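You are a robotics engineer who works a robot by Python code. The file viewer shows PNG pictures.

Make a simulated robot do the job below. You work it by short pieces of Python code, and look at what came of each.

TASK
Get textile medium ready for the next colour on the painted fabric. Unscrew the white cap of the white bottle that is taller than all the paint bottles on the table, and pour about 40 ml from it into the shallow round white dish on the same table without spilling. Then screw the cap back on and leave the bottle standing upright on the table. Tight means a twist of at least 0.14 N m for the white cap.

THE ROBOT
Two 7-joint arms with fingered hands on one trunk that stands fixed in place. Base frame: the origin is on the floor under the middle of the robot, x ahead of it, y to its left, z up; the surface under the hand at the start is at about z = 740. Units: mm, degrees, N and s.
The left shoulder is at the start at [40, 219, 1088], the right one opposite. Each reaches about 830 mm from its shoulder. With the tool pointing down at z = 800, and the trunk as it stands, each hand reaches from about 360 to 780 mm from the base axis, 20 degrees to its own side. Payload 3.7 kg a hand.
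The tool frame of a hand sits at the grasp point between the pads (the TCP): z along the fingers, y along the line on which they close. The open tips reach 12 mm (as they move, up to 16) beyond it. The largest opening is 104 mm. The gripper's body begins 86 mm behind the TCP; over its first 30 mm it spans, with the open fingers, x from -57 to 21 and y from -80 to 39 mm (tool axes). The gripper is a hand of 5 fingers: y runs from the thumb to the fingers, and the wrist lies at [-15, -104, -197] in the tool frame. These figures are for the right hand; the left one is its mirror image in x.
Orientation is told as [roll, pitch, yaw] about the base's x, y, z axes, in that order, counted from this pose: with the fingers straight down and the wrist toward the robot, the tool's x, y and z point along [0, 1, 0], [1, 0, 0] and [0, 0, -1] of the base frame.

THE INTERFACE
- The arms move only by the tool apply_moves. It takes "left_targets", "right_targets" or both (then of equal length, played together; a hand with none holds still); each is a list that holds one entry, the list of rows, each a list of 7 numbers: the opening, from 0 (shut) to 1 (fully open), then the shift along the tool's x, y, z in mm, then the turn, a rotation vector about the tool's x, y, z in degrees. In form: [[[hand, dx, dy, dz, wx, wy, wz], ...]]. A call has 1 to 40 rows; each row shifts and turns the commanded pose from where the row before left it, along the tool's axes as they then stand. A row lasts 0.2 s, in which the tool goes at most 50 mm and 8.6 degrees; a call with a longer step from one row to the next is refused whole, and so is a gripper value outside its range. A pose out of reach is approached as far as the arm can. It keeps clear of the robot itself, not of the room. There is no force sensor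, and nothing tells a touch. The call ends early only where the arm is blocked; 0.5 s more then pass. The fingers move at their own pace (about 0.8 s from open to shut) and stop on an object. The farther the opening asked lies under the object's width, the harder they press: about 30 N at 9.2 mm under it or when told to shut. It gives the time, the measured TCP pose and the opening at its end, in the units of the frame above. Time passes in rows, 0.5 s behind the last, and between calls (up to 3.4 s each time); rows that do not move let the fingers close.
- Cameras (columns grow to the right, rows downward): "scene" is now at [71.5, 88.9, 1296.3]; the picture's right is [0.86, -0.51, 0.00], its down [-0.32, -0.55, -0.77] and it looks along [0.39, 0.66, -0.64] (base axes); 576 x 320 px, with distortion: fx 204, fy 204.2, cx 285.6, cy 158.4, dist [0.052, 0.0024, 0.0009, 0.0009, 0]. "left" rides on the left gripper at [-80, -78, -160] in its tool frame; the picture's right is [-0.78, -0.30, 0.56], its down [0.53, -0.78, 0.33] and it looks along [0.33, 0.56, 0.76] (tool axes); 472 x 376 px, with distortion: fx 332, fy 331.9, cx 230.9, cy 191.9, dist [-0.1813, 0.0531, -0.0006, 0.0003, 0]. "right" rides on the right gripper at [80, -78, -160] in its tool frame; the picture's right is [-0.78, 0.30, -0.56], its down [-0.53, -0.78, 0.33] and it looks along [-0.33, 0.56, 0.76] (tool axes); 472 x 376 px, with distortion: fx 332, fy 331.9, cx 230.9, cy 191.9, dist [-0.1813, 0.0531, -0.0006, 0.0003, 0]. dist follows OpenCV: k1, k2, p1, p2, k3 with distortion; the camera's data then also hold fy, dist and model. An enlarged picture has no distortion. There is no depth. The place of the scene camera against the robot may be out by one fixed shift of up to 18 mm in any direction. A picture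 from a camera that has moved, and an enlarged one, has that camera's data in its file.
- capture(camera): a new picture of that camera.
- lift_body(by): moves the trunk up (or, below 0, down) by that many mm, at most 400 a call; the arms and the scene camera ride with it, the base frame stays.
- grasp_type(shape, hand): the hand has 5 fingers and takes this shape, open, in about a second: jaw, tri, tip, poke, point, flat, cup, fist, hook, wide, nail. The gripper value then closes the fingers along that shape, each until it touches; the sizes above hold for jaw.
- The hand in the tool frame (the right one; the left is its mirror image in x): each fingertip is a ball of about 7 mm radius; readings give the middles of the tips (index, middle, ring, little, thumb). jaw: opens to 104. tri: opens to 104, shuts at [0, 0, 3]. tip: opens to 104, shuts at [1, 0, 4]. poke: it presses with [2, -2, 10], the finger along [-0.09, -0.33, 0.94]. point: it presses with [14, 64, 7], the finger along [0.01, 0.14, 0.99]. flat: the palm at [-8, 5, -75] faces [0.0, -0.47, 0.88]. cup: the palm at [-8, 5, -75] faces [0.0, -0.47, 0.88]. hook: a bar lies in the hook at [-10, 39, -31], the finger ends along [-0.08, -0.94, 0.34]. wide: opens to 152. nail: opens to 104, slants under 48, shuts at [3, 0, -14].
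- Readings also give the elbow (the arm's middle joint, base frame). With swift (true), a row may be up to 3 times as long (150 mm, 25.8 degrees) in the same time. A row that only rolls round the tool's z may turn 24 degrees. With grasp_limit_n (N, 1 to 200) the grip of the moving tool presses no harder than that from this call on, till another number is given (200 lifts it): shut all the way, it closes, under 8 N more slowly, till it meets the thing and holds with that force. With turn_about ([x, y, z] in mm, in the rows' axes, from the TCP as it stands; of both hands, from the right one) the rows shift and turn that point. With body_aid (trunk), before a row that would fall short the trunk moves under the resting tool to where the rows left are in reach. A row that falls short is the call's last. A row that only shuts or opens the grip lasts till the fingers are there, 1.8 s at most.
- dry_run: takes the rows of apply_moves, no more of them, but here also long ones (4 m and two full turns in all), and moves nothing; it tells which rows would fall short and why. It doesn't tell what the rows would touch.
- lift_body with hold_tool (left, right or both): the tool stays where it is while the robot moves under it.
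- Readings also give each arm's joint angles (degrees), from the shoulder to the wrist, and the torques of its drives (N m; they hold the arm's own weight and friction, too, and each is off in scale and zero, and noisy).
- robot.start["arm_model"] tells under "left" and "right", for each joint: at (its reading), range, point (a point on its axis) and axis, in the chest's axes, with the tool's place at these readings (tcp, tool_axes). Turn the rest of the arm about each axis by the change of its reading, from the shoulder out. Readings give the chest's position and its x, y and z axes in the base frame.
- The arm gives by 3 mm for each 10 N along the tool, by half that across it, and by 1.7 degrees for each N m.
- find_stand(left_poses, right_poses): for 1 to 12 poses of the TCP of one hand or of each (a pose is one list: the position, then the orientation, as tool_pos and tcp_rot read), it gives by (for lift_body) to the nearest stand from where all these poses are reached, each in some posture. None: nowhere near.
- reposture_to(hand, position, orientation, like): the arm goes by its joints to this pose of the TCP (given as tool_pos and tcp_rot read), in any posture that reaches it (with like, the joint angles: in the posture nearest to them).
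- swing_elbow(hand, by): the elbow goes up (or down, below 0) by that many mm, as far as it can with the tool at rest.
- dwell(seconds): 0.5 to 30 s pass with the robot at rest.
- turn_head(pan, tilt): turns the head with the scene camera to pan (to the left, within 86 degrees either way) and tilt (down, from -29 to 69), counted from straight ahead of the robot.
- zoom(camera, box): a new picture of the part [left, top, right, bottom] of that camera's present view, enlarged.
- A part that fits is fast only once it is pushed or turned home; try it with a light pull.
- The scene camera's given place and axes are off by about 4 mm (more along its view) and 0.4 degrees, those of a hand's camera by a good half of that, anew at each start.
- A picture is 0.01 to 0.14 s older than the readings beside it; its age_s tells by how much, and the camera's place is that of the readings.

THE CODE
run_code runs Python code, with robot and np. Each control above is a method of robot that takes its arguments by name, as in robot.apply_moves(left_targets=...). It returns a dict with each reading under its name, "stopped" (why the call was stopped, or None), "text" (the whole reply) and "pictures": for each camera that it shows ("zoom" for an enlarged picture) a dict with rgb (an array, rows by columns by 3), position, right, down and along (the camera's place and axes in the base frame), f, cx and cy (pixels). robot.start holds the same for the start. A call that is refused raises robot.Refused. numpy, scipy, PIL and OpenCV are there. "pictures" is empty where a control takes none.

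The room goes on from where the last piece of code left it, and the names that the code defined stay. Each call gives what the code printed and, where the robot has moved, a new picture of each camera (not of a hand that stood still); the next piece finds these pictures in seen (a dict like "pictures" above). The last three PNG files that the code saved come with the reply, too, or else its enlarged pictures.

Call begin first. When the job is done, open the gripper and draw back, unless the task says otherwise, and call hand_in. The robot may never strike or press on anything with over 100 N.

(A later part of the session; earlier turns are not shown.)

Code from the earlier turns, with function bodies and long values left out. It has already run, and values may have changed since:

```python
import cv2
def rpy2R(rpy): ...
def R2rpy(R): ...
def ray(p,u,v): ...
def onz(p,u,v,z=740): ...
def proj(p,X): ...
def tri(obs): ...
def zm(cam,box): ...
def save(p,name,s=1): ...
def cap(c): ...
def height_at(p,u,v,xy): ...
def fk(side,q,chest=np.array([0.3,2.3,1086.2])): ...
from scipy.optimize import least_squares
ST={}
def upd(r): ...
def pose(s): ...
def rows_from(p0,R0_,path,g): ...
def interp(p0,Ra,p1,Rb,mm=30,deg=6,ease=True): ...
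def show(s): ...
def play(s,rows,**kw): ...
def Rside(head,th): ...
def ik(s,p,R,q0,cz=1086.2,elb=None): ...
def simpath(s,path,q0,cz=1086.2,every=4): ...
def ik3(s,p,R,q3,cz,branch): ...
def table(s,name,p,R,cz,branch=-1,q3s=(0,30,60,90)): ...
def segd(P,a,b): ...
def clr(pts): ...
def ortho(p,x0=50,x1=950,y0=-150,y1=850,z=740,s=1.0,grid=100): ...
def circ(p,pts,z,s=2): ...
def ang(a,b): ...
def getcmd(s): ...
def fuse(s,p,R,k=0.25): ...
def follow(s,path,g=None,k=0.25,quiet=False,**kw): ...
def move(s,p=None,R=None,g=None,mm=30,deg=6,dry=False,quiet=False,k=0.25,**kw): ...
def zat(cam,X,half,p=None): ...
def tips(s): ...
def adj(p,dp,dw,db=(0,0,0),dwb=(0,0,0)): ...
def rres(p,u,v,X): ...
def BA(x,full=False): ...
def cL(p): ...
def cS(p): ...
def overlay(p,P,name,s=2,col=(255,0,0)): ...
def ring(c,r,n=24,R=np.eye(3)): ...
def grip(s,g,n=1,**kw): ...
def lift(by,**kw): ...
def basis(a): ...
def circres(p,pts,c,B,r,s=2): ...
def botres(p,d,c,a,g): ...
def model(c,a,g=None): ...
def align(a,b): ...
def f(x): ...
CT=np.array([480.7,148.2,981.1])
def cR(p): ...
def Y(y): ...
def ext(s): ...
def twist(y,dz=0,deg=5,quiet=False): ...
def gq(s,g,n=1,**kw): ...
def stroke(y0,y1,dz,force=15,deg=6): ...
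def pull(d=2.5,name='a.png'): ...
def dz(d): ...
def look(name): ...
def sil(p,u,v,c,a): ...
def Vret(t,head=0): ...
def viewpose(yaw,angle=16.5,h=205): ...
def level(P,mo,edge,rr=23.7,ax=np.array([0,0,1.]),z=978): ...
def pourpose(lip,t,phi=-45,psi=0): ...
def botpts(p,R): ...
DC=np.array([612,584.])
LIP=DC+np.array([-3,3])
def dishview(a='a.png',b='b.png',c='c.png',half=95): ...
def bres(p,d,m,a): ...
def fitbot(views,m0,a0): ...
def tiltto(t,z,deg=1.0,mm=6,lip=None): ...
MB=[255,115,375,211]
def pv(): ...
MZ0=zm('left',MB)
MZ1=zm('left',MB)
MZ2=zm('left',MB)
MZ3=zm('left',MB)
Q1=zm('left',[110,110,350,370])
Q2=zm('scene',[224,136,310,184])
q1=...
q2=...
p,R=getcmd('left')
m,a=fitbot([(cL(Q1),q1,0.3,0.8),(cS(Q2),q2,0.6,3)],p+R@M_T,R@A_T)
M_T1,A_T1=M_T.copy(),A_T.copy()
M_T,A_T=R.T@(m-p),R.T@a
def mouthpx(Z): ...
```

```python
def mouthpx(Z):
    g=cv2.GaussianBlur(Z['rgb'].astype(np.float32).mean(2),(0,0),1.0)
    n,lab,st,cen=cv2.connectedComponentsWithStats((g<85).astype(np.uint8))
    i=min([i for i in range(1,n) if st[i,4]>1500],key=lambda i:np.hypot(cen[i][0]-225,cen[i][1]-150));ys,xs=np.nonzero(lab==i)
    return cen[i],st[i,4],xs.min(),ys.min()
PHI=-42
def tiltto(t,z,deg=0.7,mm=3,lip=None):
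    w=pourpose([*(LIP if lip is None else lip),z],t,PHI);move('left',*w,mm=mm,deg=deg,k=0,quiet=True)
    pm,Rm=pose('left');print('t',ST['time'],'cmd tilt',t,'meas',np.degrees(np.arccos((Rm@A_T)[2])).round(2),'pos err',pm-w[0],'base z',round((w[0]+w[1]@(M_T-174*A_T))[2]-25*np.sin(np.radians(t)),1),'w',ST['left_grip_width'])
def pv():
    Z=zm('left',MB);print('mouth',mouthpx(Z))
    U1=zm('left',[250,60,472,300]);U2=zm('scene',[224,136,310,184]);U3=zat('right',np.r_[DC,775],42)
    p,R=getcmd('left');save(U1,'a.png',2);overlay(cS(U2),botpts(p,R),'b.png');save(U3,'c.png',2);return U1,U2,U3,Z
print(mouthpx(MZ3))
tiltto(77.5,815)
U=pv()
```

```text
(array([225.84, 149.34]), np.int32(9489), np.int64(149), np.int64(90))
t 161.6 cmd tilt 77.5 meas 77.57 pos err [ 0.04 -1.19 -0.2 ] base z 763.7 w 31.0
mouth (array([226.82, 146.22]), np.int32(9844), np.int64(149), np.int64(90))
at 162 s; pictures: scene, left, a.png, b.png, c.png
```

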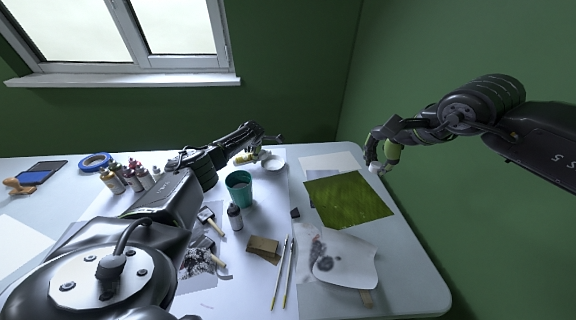

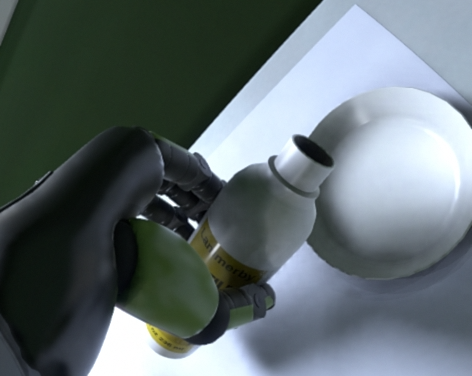

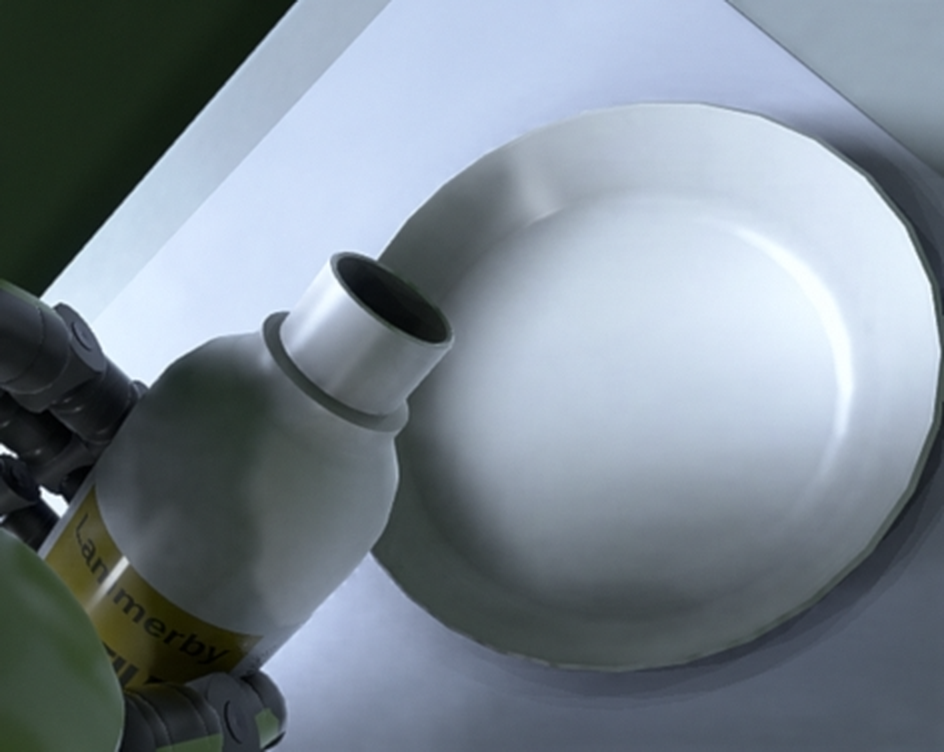

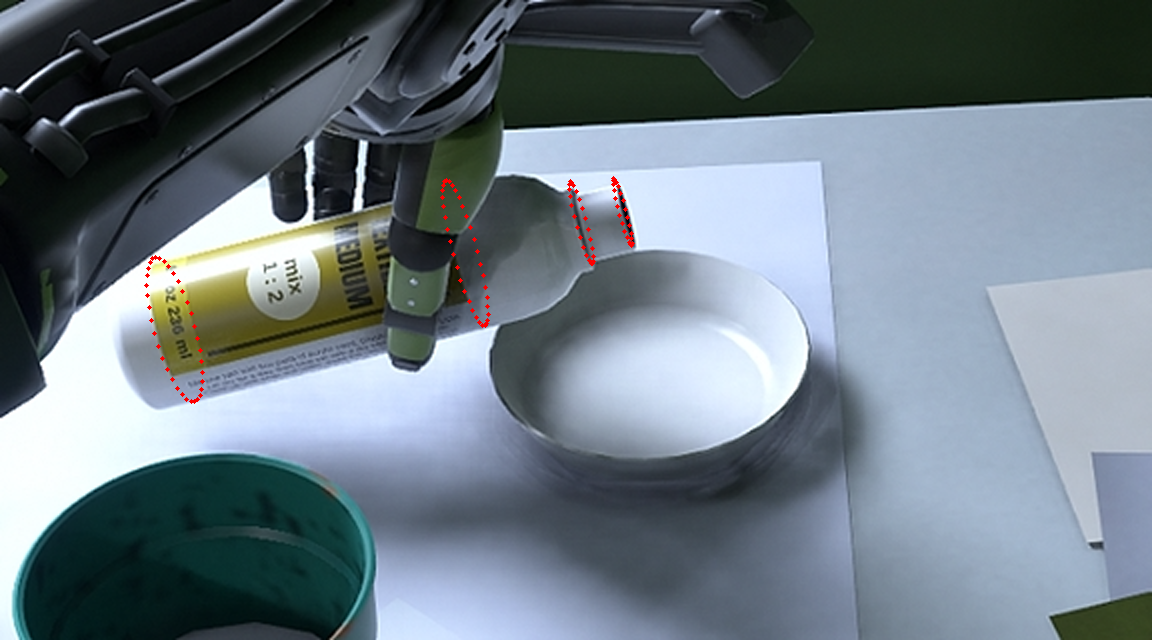

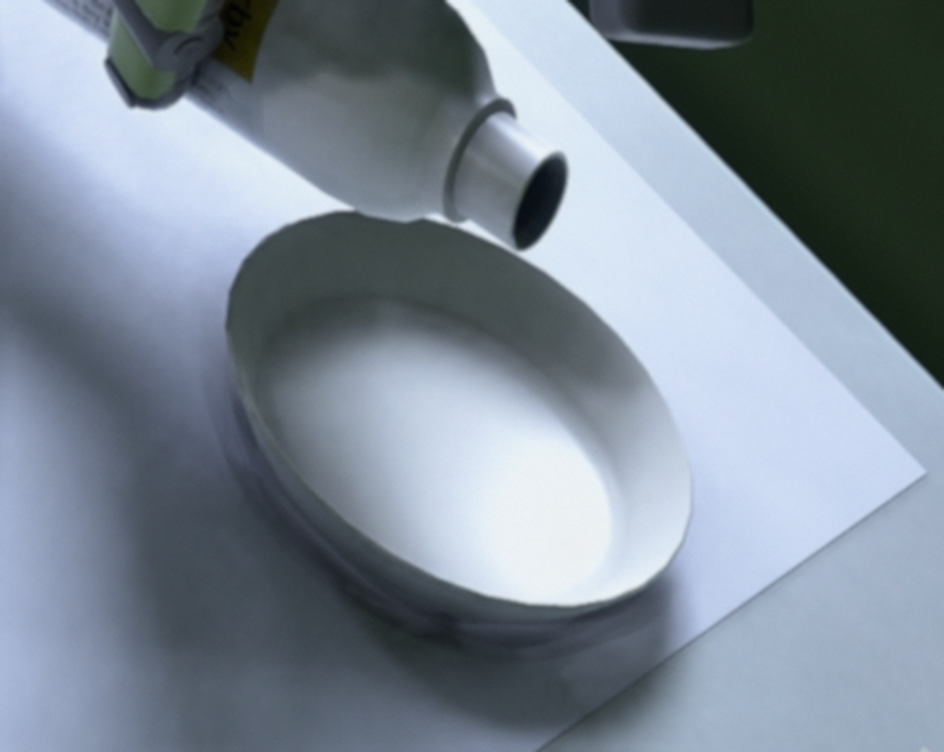

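```python
Udry=U
tiltto(79.3,809,deg=0.5)
U=pv()
```

```text
t 164.0 cmd tilt 79.3 meas 79.19 pos err [ 0.62 -0.55 -0.54] base z 762.9 w 31.0
mouth (array([200.92, 126.71]), np.int32(5176), np.int64(150), np.int64(90))
at 164 s; pictures: scene, left, a.png, b.png, c.png
```

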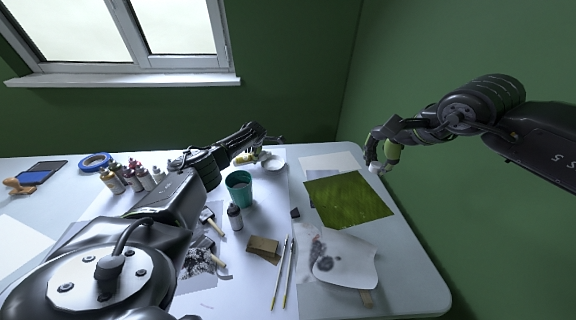

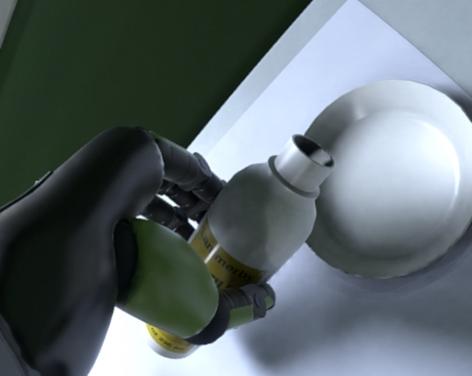

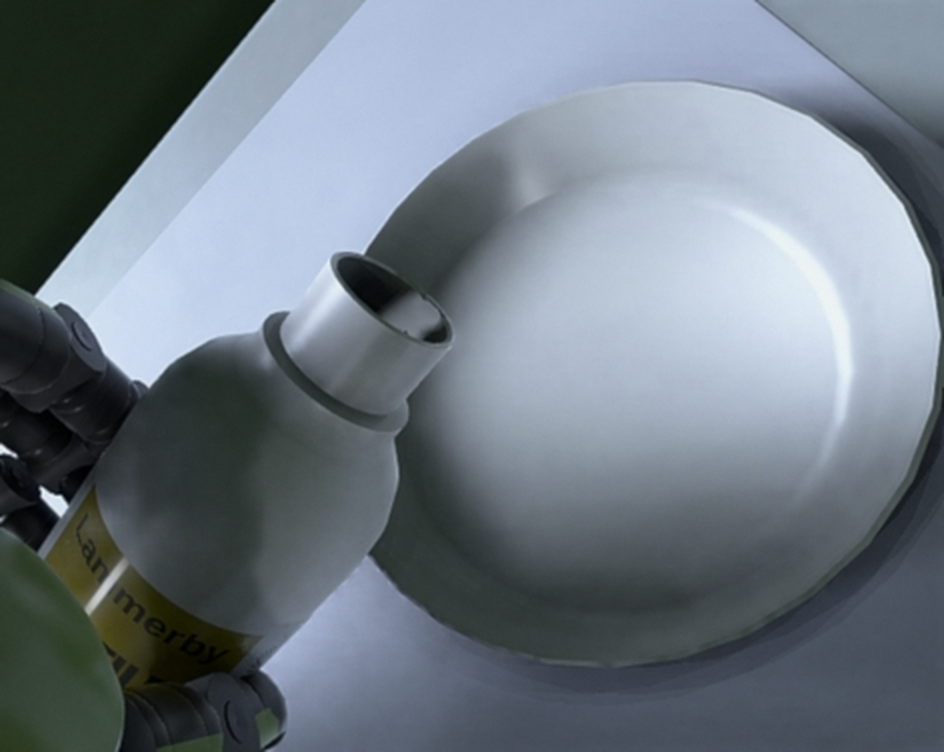

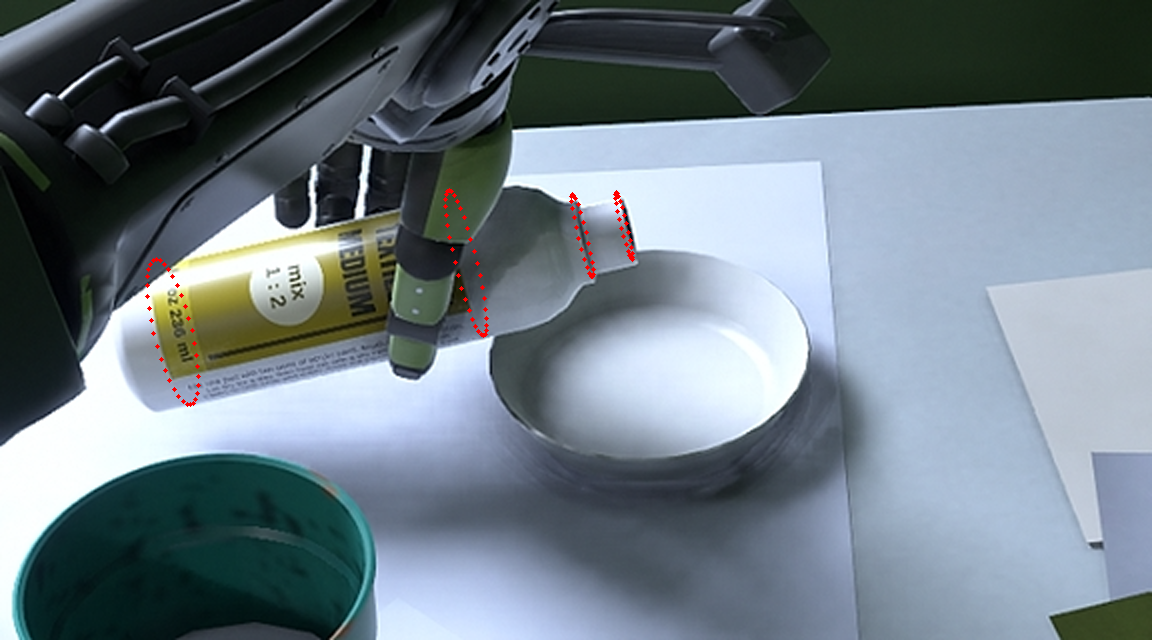

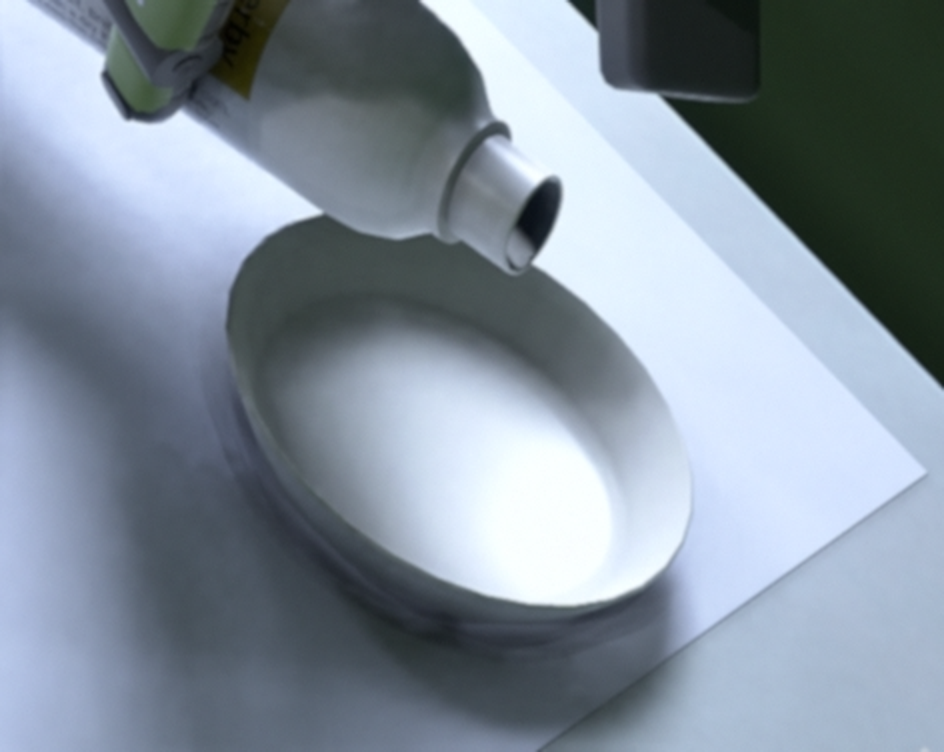

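```python
U793=U
tiltto(80.3,806,deg=0.4)
Za=zm('left',[270,100,420,220])
upd(robot.dwell(seconds=1.5))
U=pv();save(np.hstack([Za['rgb'],zm('left',[270,100,420,220])['rgb']]),'b.png')
```

```text
t 165.4 cmd tilt 80.3 meas 80.09 pos err [-0.74  0.03 -1.09] base z 762.9 w 31.0
mouth (array([218.22, 124.18]), np.int32(7702), np.int64(150), np.int64(72))
at 168 s; pictures: scene, a.png, c.png, b.png
```

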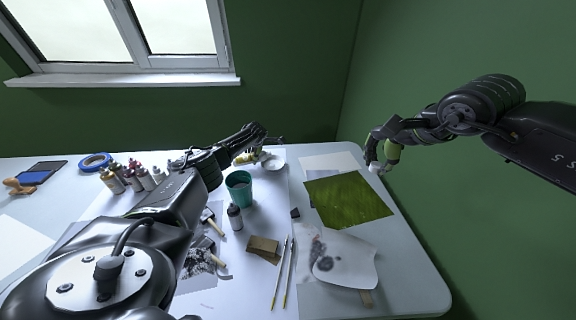

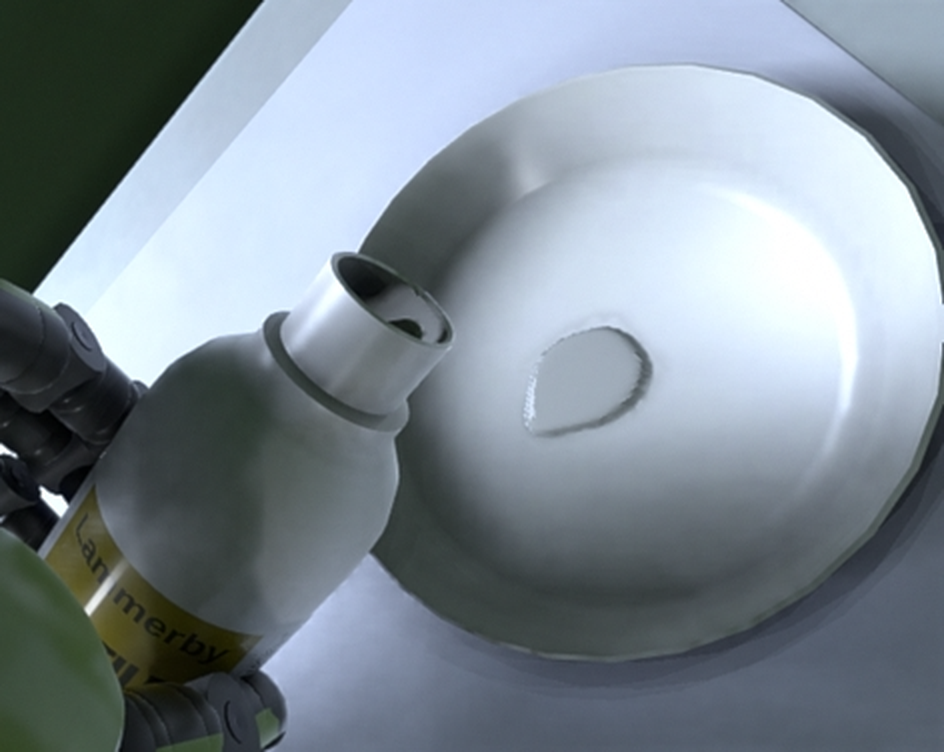

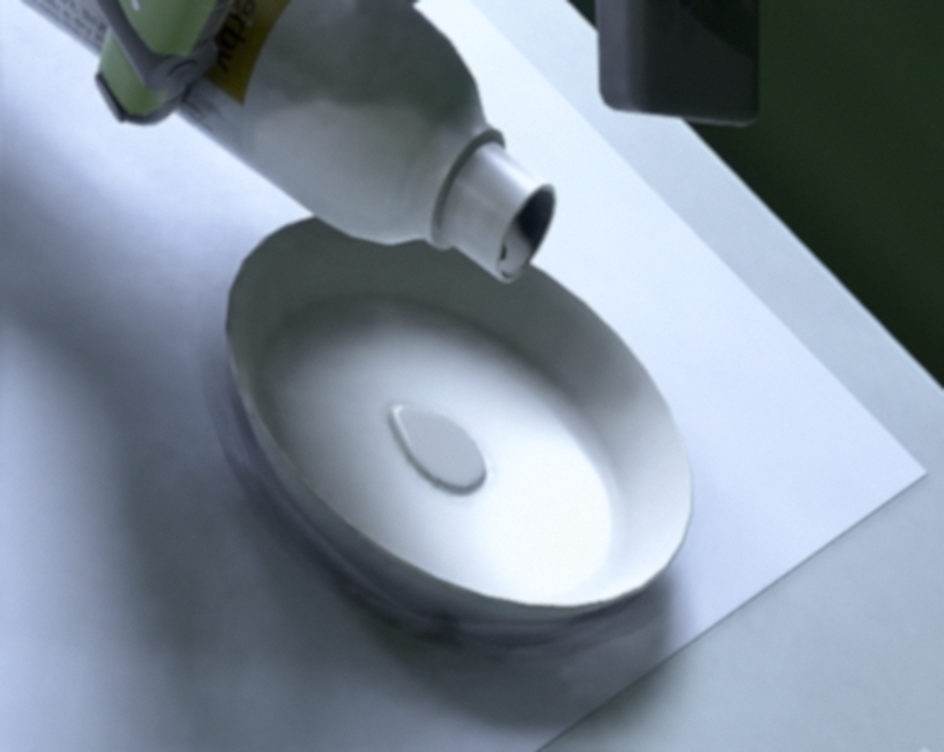

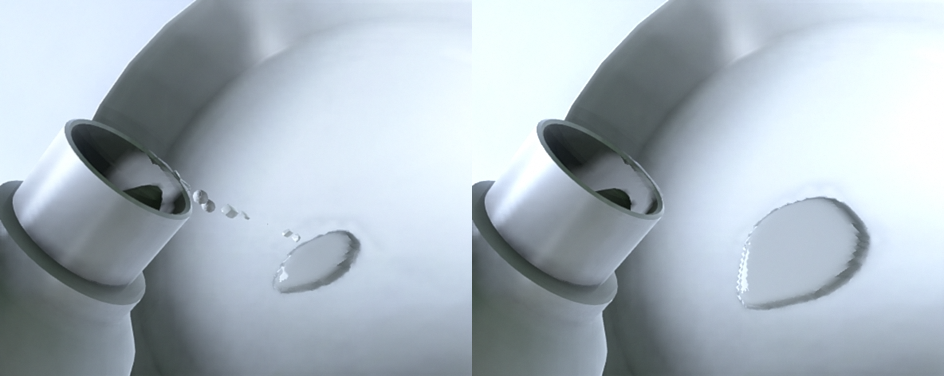

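```python
U803=U
tiltto(82.6,803,deg=0.25)
Zs=[zm('left',[270,70,472,290])]
for i in range(3):
    upd(robot.dwell(seconds=1.5));Zs.append(zm('left',[270,70,472,290]))
U=pv();save(np.vstack([np.hstack([Zs[0]['rgb'],Zs[1]['rgb']]),np.hstack([Zs[2]['rgb'],Zs[3]['rgb']])]),'b.png')
```

```text
t 170.7 cmd tilt 82.6 meas 82.31 pos err [ 1.2   0.21 -0.33] base z 766.7 w 31.0
mouth (array([215.31, 112.02]), np.int32(7724), np.int64(151), np.int64(46))
at 181 s; pictures: scene, a.png, c.png, b.png
```

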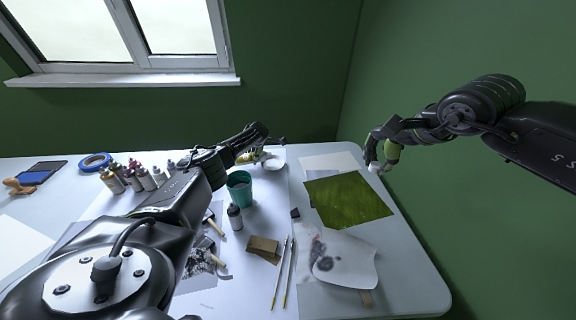

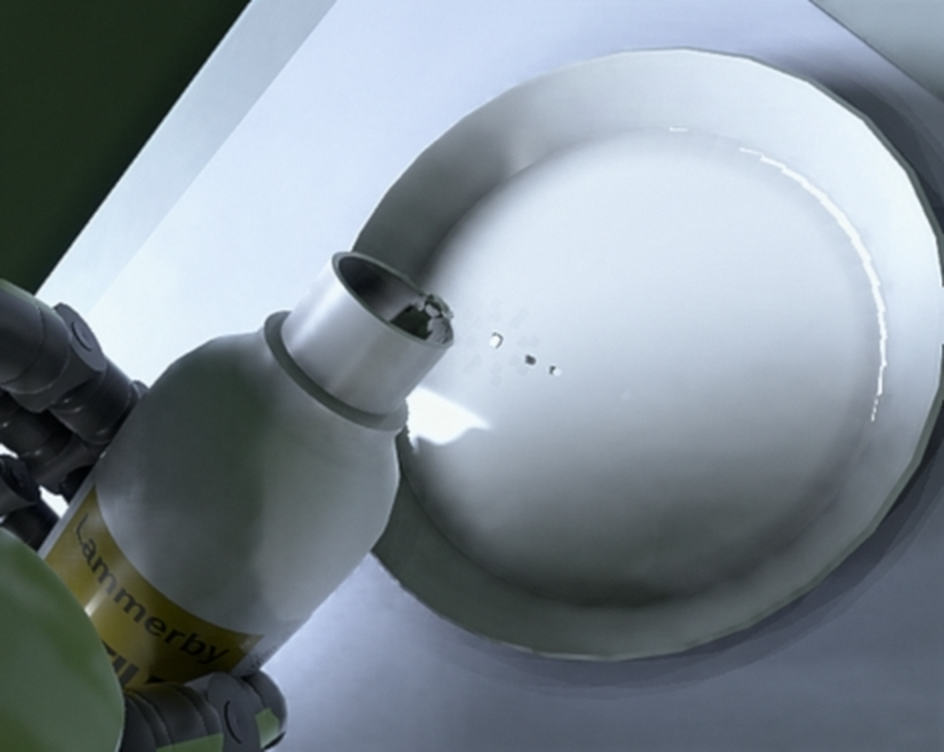

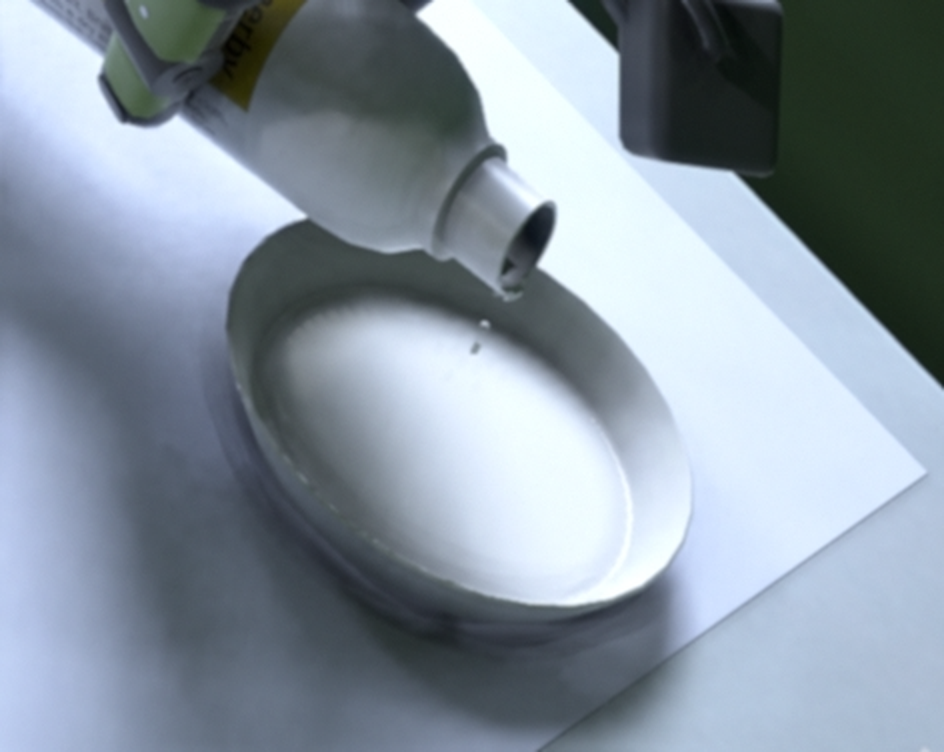

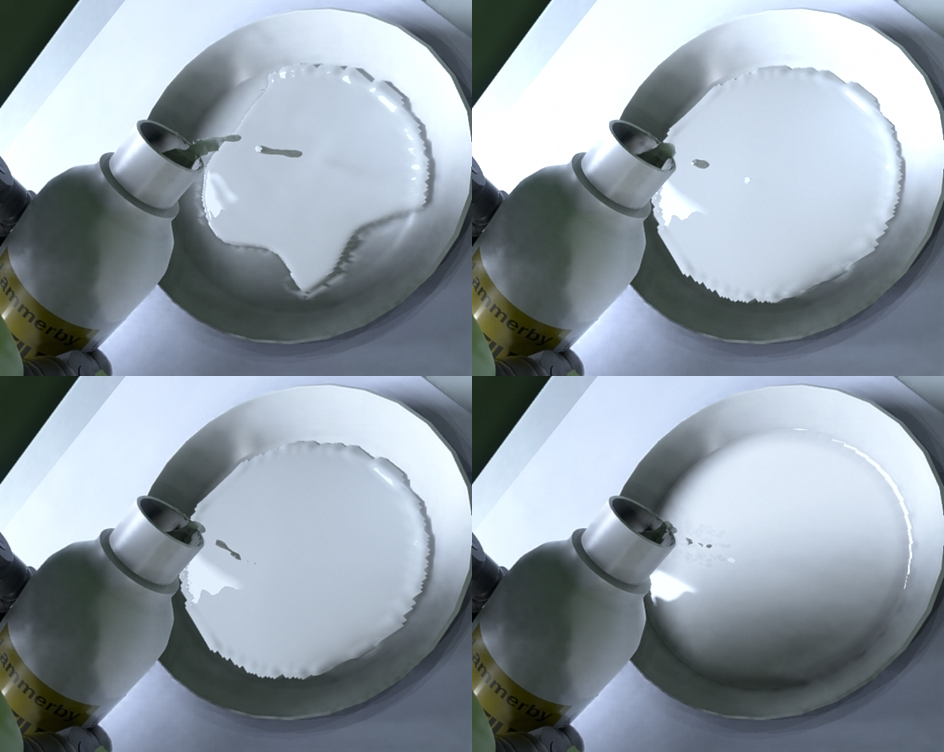

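```python
upd(robot.dwell(seconds=6))
for h in (1.3,2.5):
    print(h,[(t,round(Vret(80.15,h)-Vret(t,h),1)) for t in (80.3,82.6,83.3,83.6,83.8,84)],Vret(80.15,h))
U826=(zm('left',[290,60,472,290]),zm('scene',[252,148,298,178]),zat('right',np.r_[DC,755],30))
save(U826[0],'a.png',2);save(U826[1],'b.png',2);save(U826[2],'c.png',2)
```

```text
1.3 [(80.3, 1.5), (82.6, 26.9), (83.3, 35.1), (83.6, 38.6), (83.8, 41.0), (84, 43.4)] 179.83258351919588
2.5 [(80.3, 1.5), (82.6, 26.2), (83.3, 34.3), (83.6, 37.8), (83.8, 40.2), (84, 42.5)] 187.67927793620183
at 189 s; pictures: scene, a.png, b.png, c.png
```

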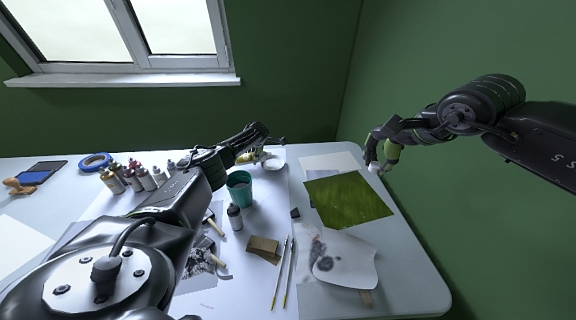

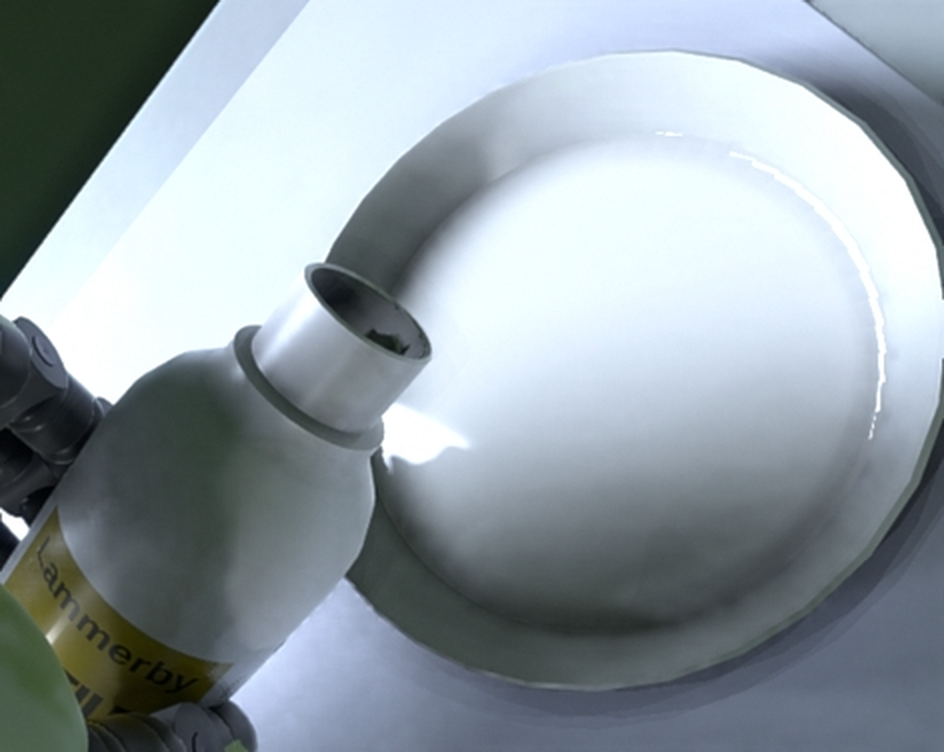

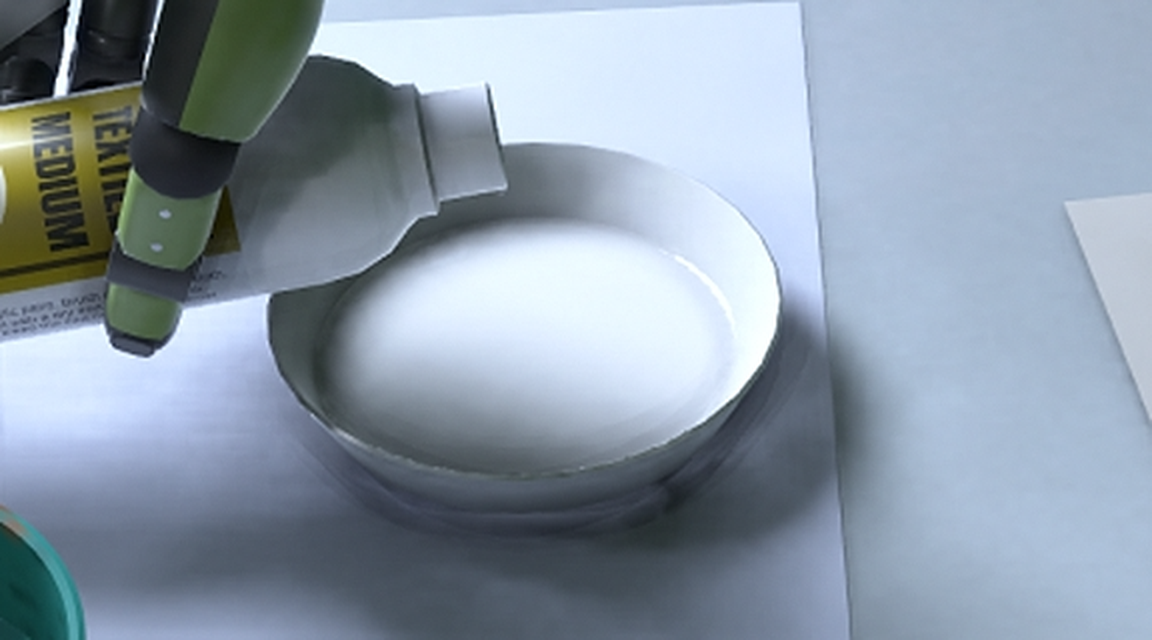

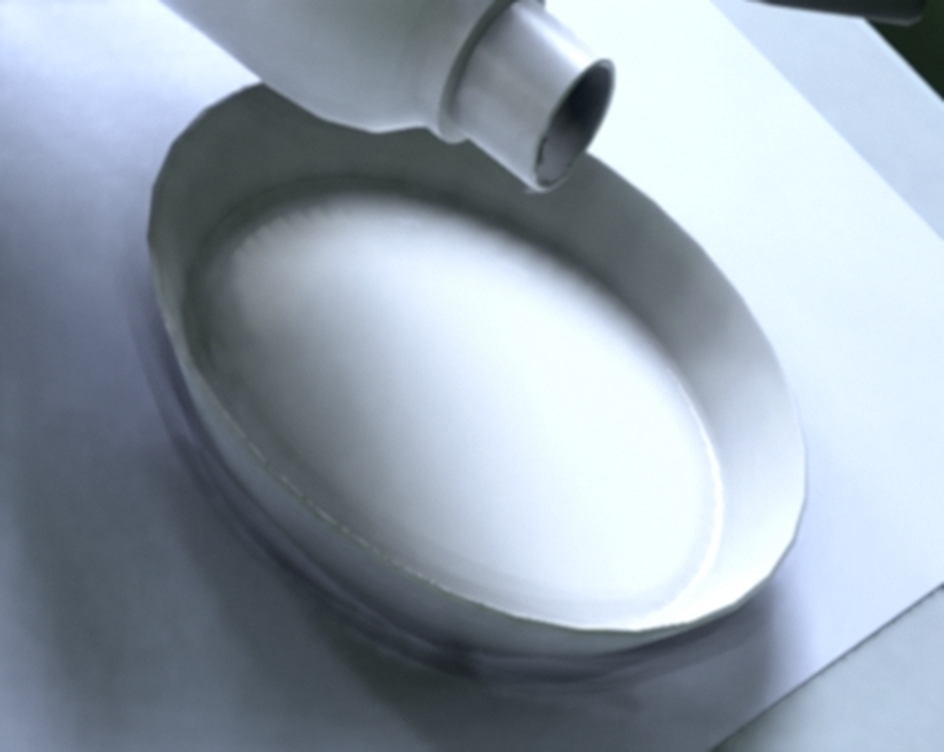

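```python
rimL=[(328,258),(400,157),(500,88),(580,58),(670,50),(790,80),(880,147),(930,235),(918,478),(860,568),(760,645),(600,688),(480,668),(390,617)]
poL=[(400,290),(445,218),(540,156),(668,133),(750,157),(822,212),(868,285),(883,365),(872,435),(620,636),(490,610),(420,555),(383,500)]
rimS=[(267,320),(298,397),(380,452),(520,478),(650,455),(745,390),(780,310),(745,212),(660,162),(550,143)]
poS=[(313,370),(340,295),(430,232),(550,215),(675,255),(720,295),(735,330)]
rimR=[(148,235),(172,148),(255,85),(640,185),(740,297),(806,470),(790,550),(740,606),(630,630),(490,608),(350,535),(235,425),(175,335)]
poR=[(187,305),(215,225),(290,180),(400,178),(520,220),(630,305),(700,430),(720,510),(700,580)]
I3_=np.eye(3);DR=np.r_[DC,764]
def regrim(p,rim):
    s=least_squares(lambda o:np.r_[circres(adj(p,o,[0,0,0]),rim,DR,I3_,55.6)/0.3,o/6],np.zeros(3),diff_step=None);return adj(p,s.x,[0,0,0])
def pool(views):
    def f(x): return np.concatenate([circres(p,pts,np.r_[DC,x[0]],I3_,x[1]) for p,pts in views])
    s=least_squares(f,[748,46.]);return s.x,np.std(s.fun)
vs=[(regrim(cL(U826[0]),rimL),poL),(regrim(cS(U826[1]),rimS),poS),(regrim(cR(U826[2]),rimR),poR)]
print(pool(vs),[pool([v]) for v in vs])
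# first puddle, for the floor height
pl=regrim(cL(U803[0]),[(360,250),(428,162),(520,101),(610,70),(690,65),(800,98),(890,165),(935,250),(915,462),(860,545),(770,620),(610,660),(500,640),(410,592)])
pr=regrim(cR(U803[2]),[(227,325),(245,258),(300,220),(590,307),(665,415),(692,500),(678,555),(635,592),(555,605),(450,582),(350,525),(275,445),(242,390)])
print(tri([(pl,527/2,434/2),(pr,391/2,408/2)]),tri([(pl,589/2,381/2),(pr,439/2,449/2)]))
```

```text
(array([750.23,  46.  ]), np.float64(0.8969749661414712)) [(array([750.53,  45.92]), np.float64(0.7290739219262135)), (array([749.69,  46.32]), np.float64(0.601543910208456)), (array([750.01,  46.17]), np.float64(1.212999000918031))]
(array([599.18, 596.77, 744.49]), [0.9534432642620229, 0.9534432642620367]) (array([610.31, 585.98, 745.77]), [0.20578047964087062, 0.20578047964104615])
at 189 s; pictures: none, as the robot has not moved
```

```python
tiltto(83.68,802,deg=0.2)
Zs=[zm('left',[270,60,472,280])]
for d in (4,6,6):
    upd(robot.dwell(seconds=d));Zs.append(zm('left',[270,60,472,280]))
save(np.vstack([np.hstack([Zs[0]['rgb'],Zs[1]['rgb']]),np.hstack([Zs[2]['rgb'],Zs[3]['rgb']])]),'d.png')
U837=(zm('left',[290,60,472,290]),zm('scene',[252,148,298,178]),zat('right',np.r_[DC,755],30))
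save(U837[0],'a.png',2);save(U837[1],'b.png',2);show('left')
```

```text
t 190.9 cmd tilt 83.68 meas 83.7 pos err [ 1.38 -0.36 -0.41] base z 768.9 w 31.0
left t 208.7 pos [554.4, 641.8, 796.5] rot [17.0, 1.5, 43.0] w 31.0 q [57.5, 46.1, -53.9, 33.4, 33.9, -54.3, 34.3] elb [244.2, 438.6, 1062.7] tau [14.2, 9.1, 3.78, 3.83, -0.67, 0.47, -0.05] chest 1178.6
at 209 s; pictures: scene, d.png, a.png, b.png
```

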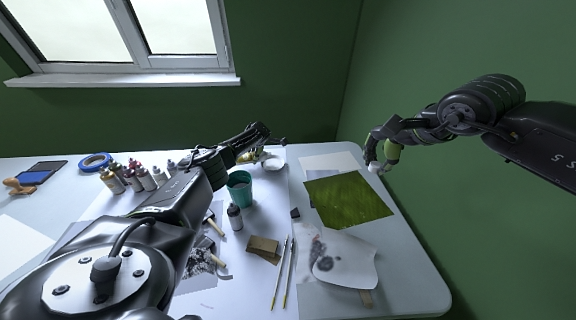

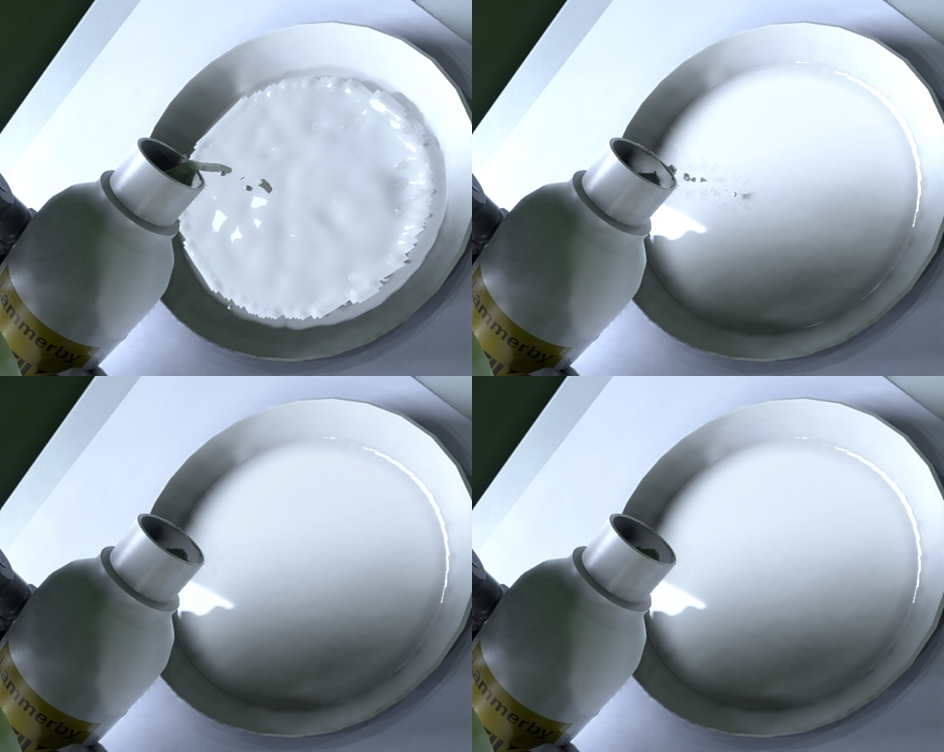

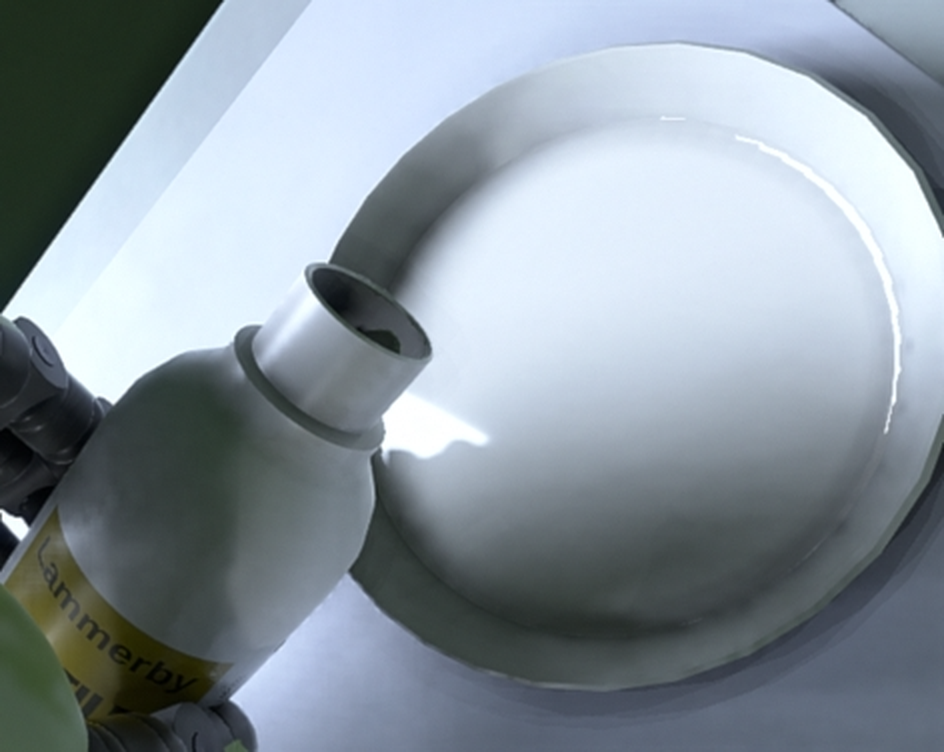

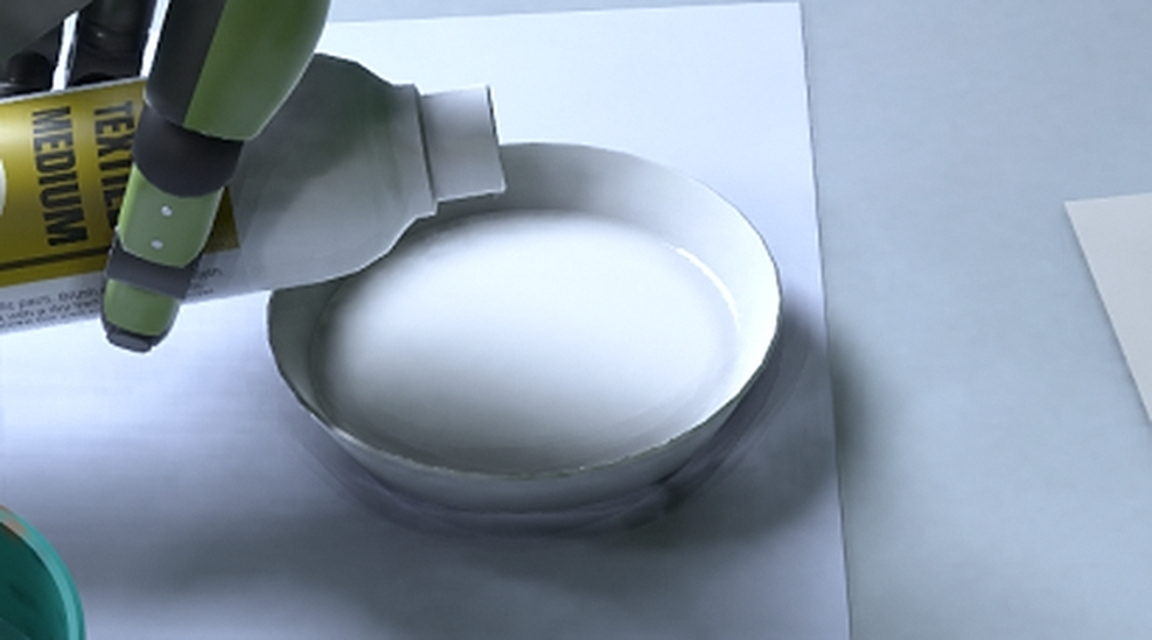

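```python
tiltto(78,822,deg=1.0,mm=4)
tiltto(65,870,deg=2,mm=8)
tiltto(45,935,deg=3,mm=10)
upd(robot.dwell(seconds=1.5))
U=pv()
```

```text
t 210.5 cmd tilt 78 meas 78.19 pos err [-0.28  0.63 -0.97] base z 772.1 w 31.0
t 213.2 cmd tilt 65 meas 65.31 pos err [0.4  0.29 0.13] base z 783.8 w 31.0
t 215.3 cmd tilt 45 meas 45.07 pos err [ 0.34 -0.23  0.16] base z 802.1 w 31.0
mouth (array([154.03,  70.45]), np.int32(45878), np.int64(0), np.int64(0))
at 217 s; pictures: scene, left, a.png, b.png, c.png
```

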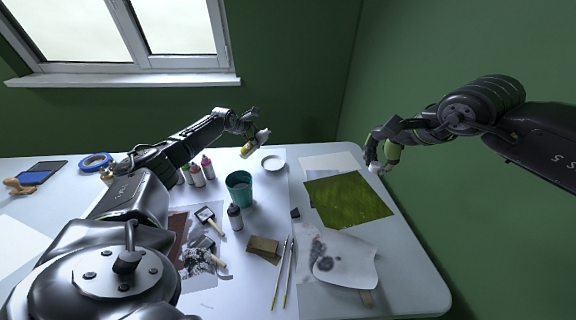

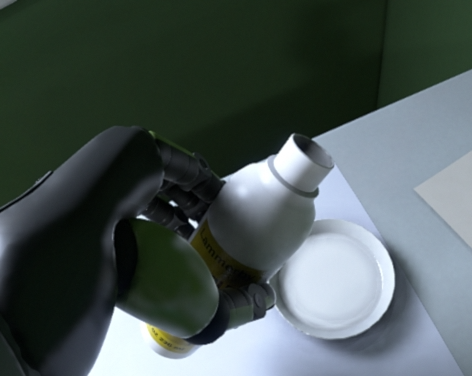

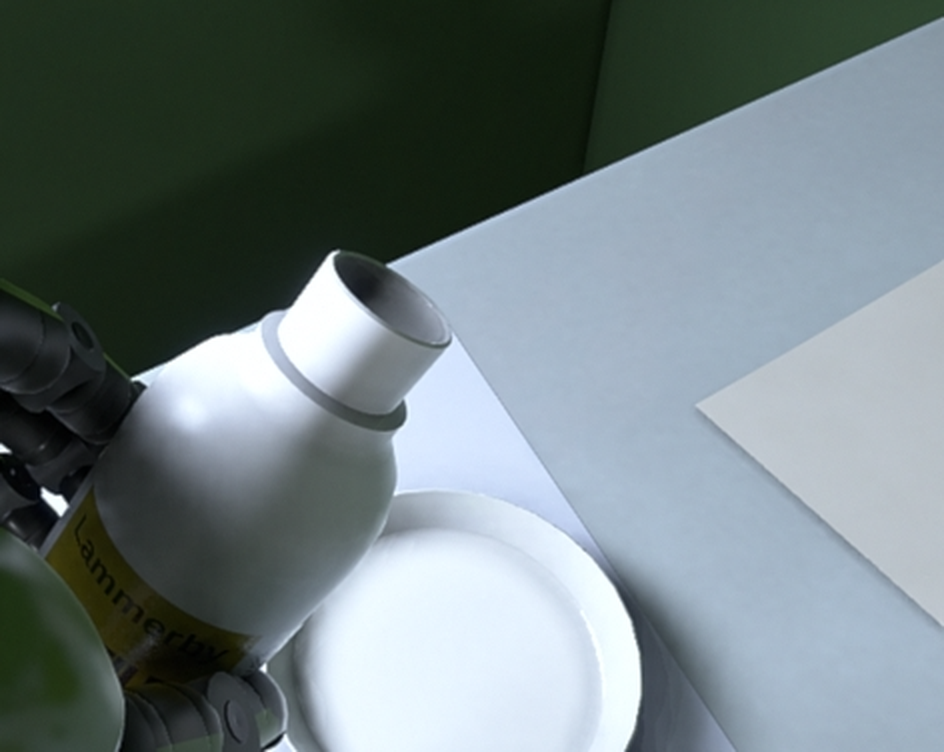

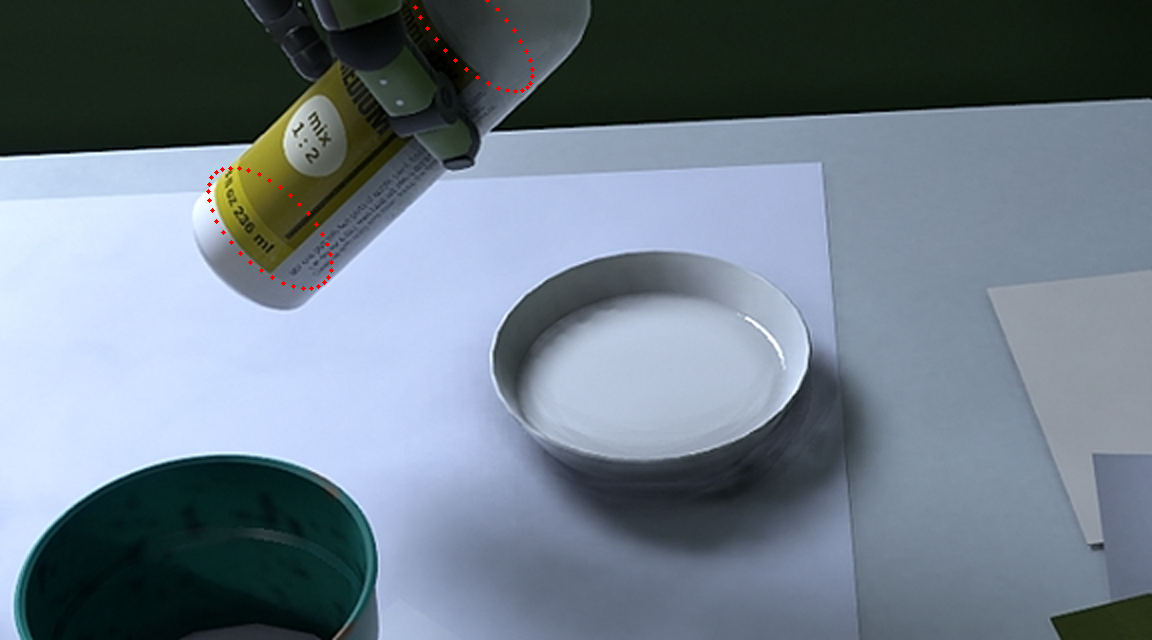

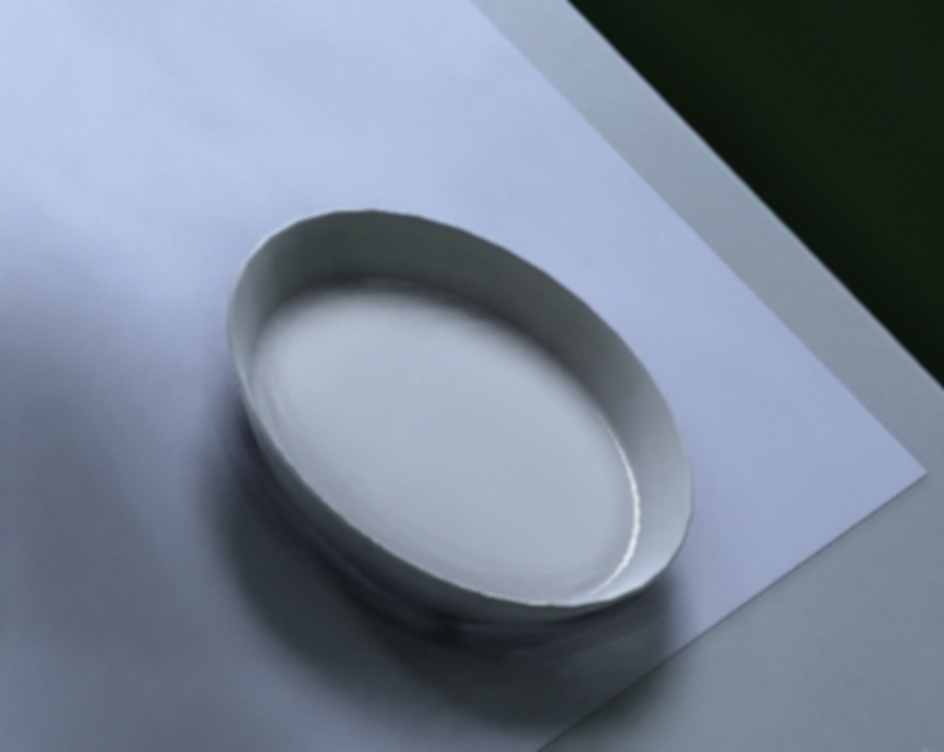

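```python
move('left',*pourpose([570,400,1010],25,-46),mm=15,deg=3,k=0.15)
move('left',*pourpose([495,270,990],0,-50),mm=15,deg=3,k=0.15)
M0=np.array([481.3,147.8,978.0])
p_,R_=pourpose([0,0,0],0,-52);p_=M0-R_@M_T
move('left',p_,R_,mm=12,deg=3,k=0.15)
upd(robot.turn_head(pan=17,tilt=45))
move('right',*viewpose(55,15),k=0);upd(robot.dwell(seconds=1));N5=look('a.png')
p,R=getcmd('left');W2=zat('left',CT-[0,0,60],150);overlay(cL(W2),botpts(p,R),'b.png')
W3=zat('scene',CT-[0,0,70],35);overlay(cS(W3),botpts(p,R),'c.png')
```

```text
left t 221.1 pos [547.2, 428.4, 941.0] rot [-41.4, -3.0, 39.8] w 31.0 q [23.5, 78.2, -33.2, 100.4, 50.2, -31.5, 86.6] elb [86.1, 530.0, 1116.3] tau [9.27, 14.56, 9.42, 2.22, -0.29, 1.21, -0.01] chest 1177.6
left t 224.0 pos [495.8, 274.1, 912.4] rot [-66.5, -4.8, 37.9] w 31.0 q [-9.8, 54.4, -10.9, 116.8, 1.3, -21.2, 121.5] elb [29.0, 473.3, 991.7] tau [6.08, 11.32, 7.54, 7.21, -0.3, 1.14, -0.08] chest 1178.7
left t 226.9 pos [490.3, 144.2, 899.1] rot [-66.5, -4.9, 35.9] w 30.9 q [-1.3, 35.7, -24.8, 121.5, -9.8, -35.7, 114.1] elb [53.7, 397.6, 914.7] tau [6.71, 5.86, 4.99, 10.18, -0.6, 1.27, -0.02] chest 1175.5
right t 229.0 pos [536.3, 155.0, 1021.2] rot [0.2, 0.1, 55.1] w 19.2 q [93.2, 0.7, -86.3, 68.1, -97.1, 58.5, -165.3] elb [358.5, -203.0, 1197.5] tau [14.36, 1.18, 5.01, 0.76, -0.18, -1.23, 0.06] chest 1175.5
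angle 15.339353509942805 209.56557446298282
at 230 s; pictures: scene, right, left, a.png, b.png, c.png
```

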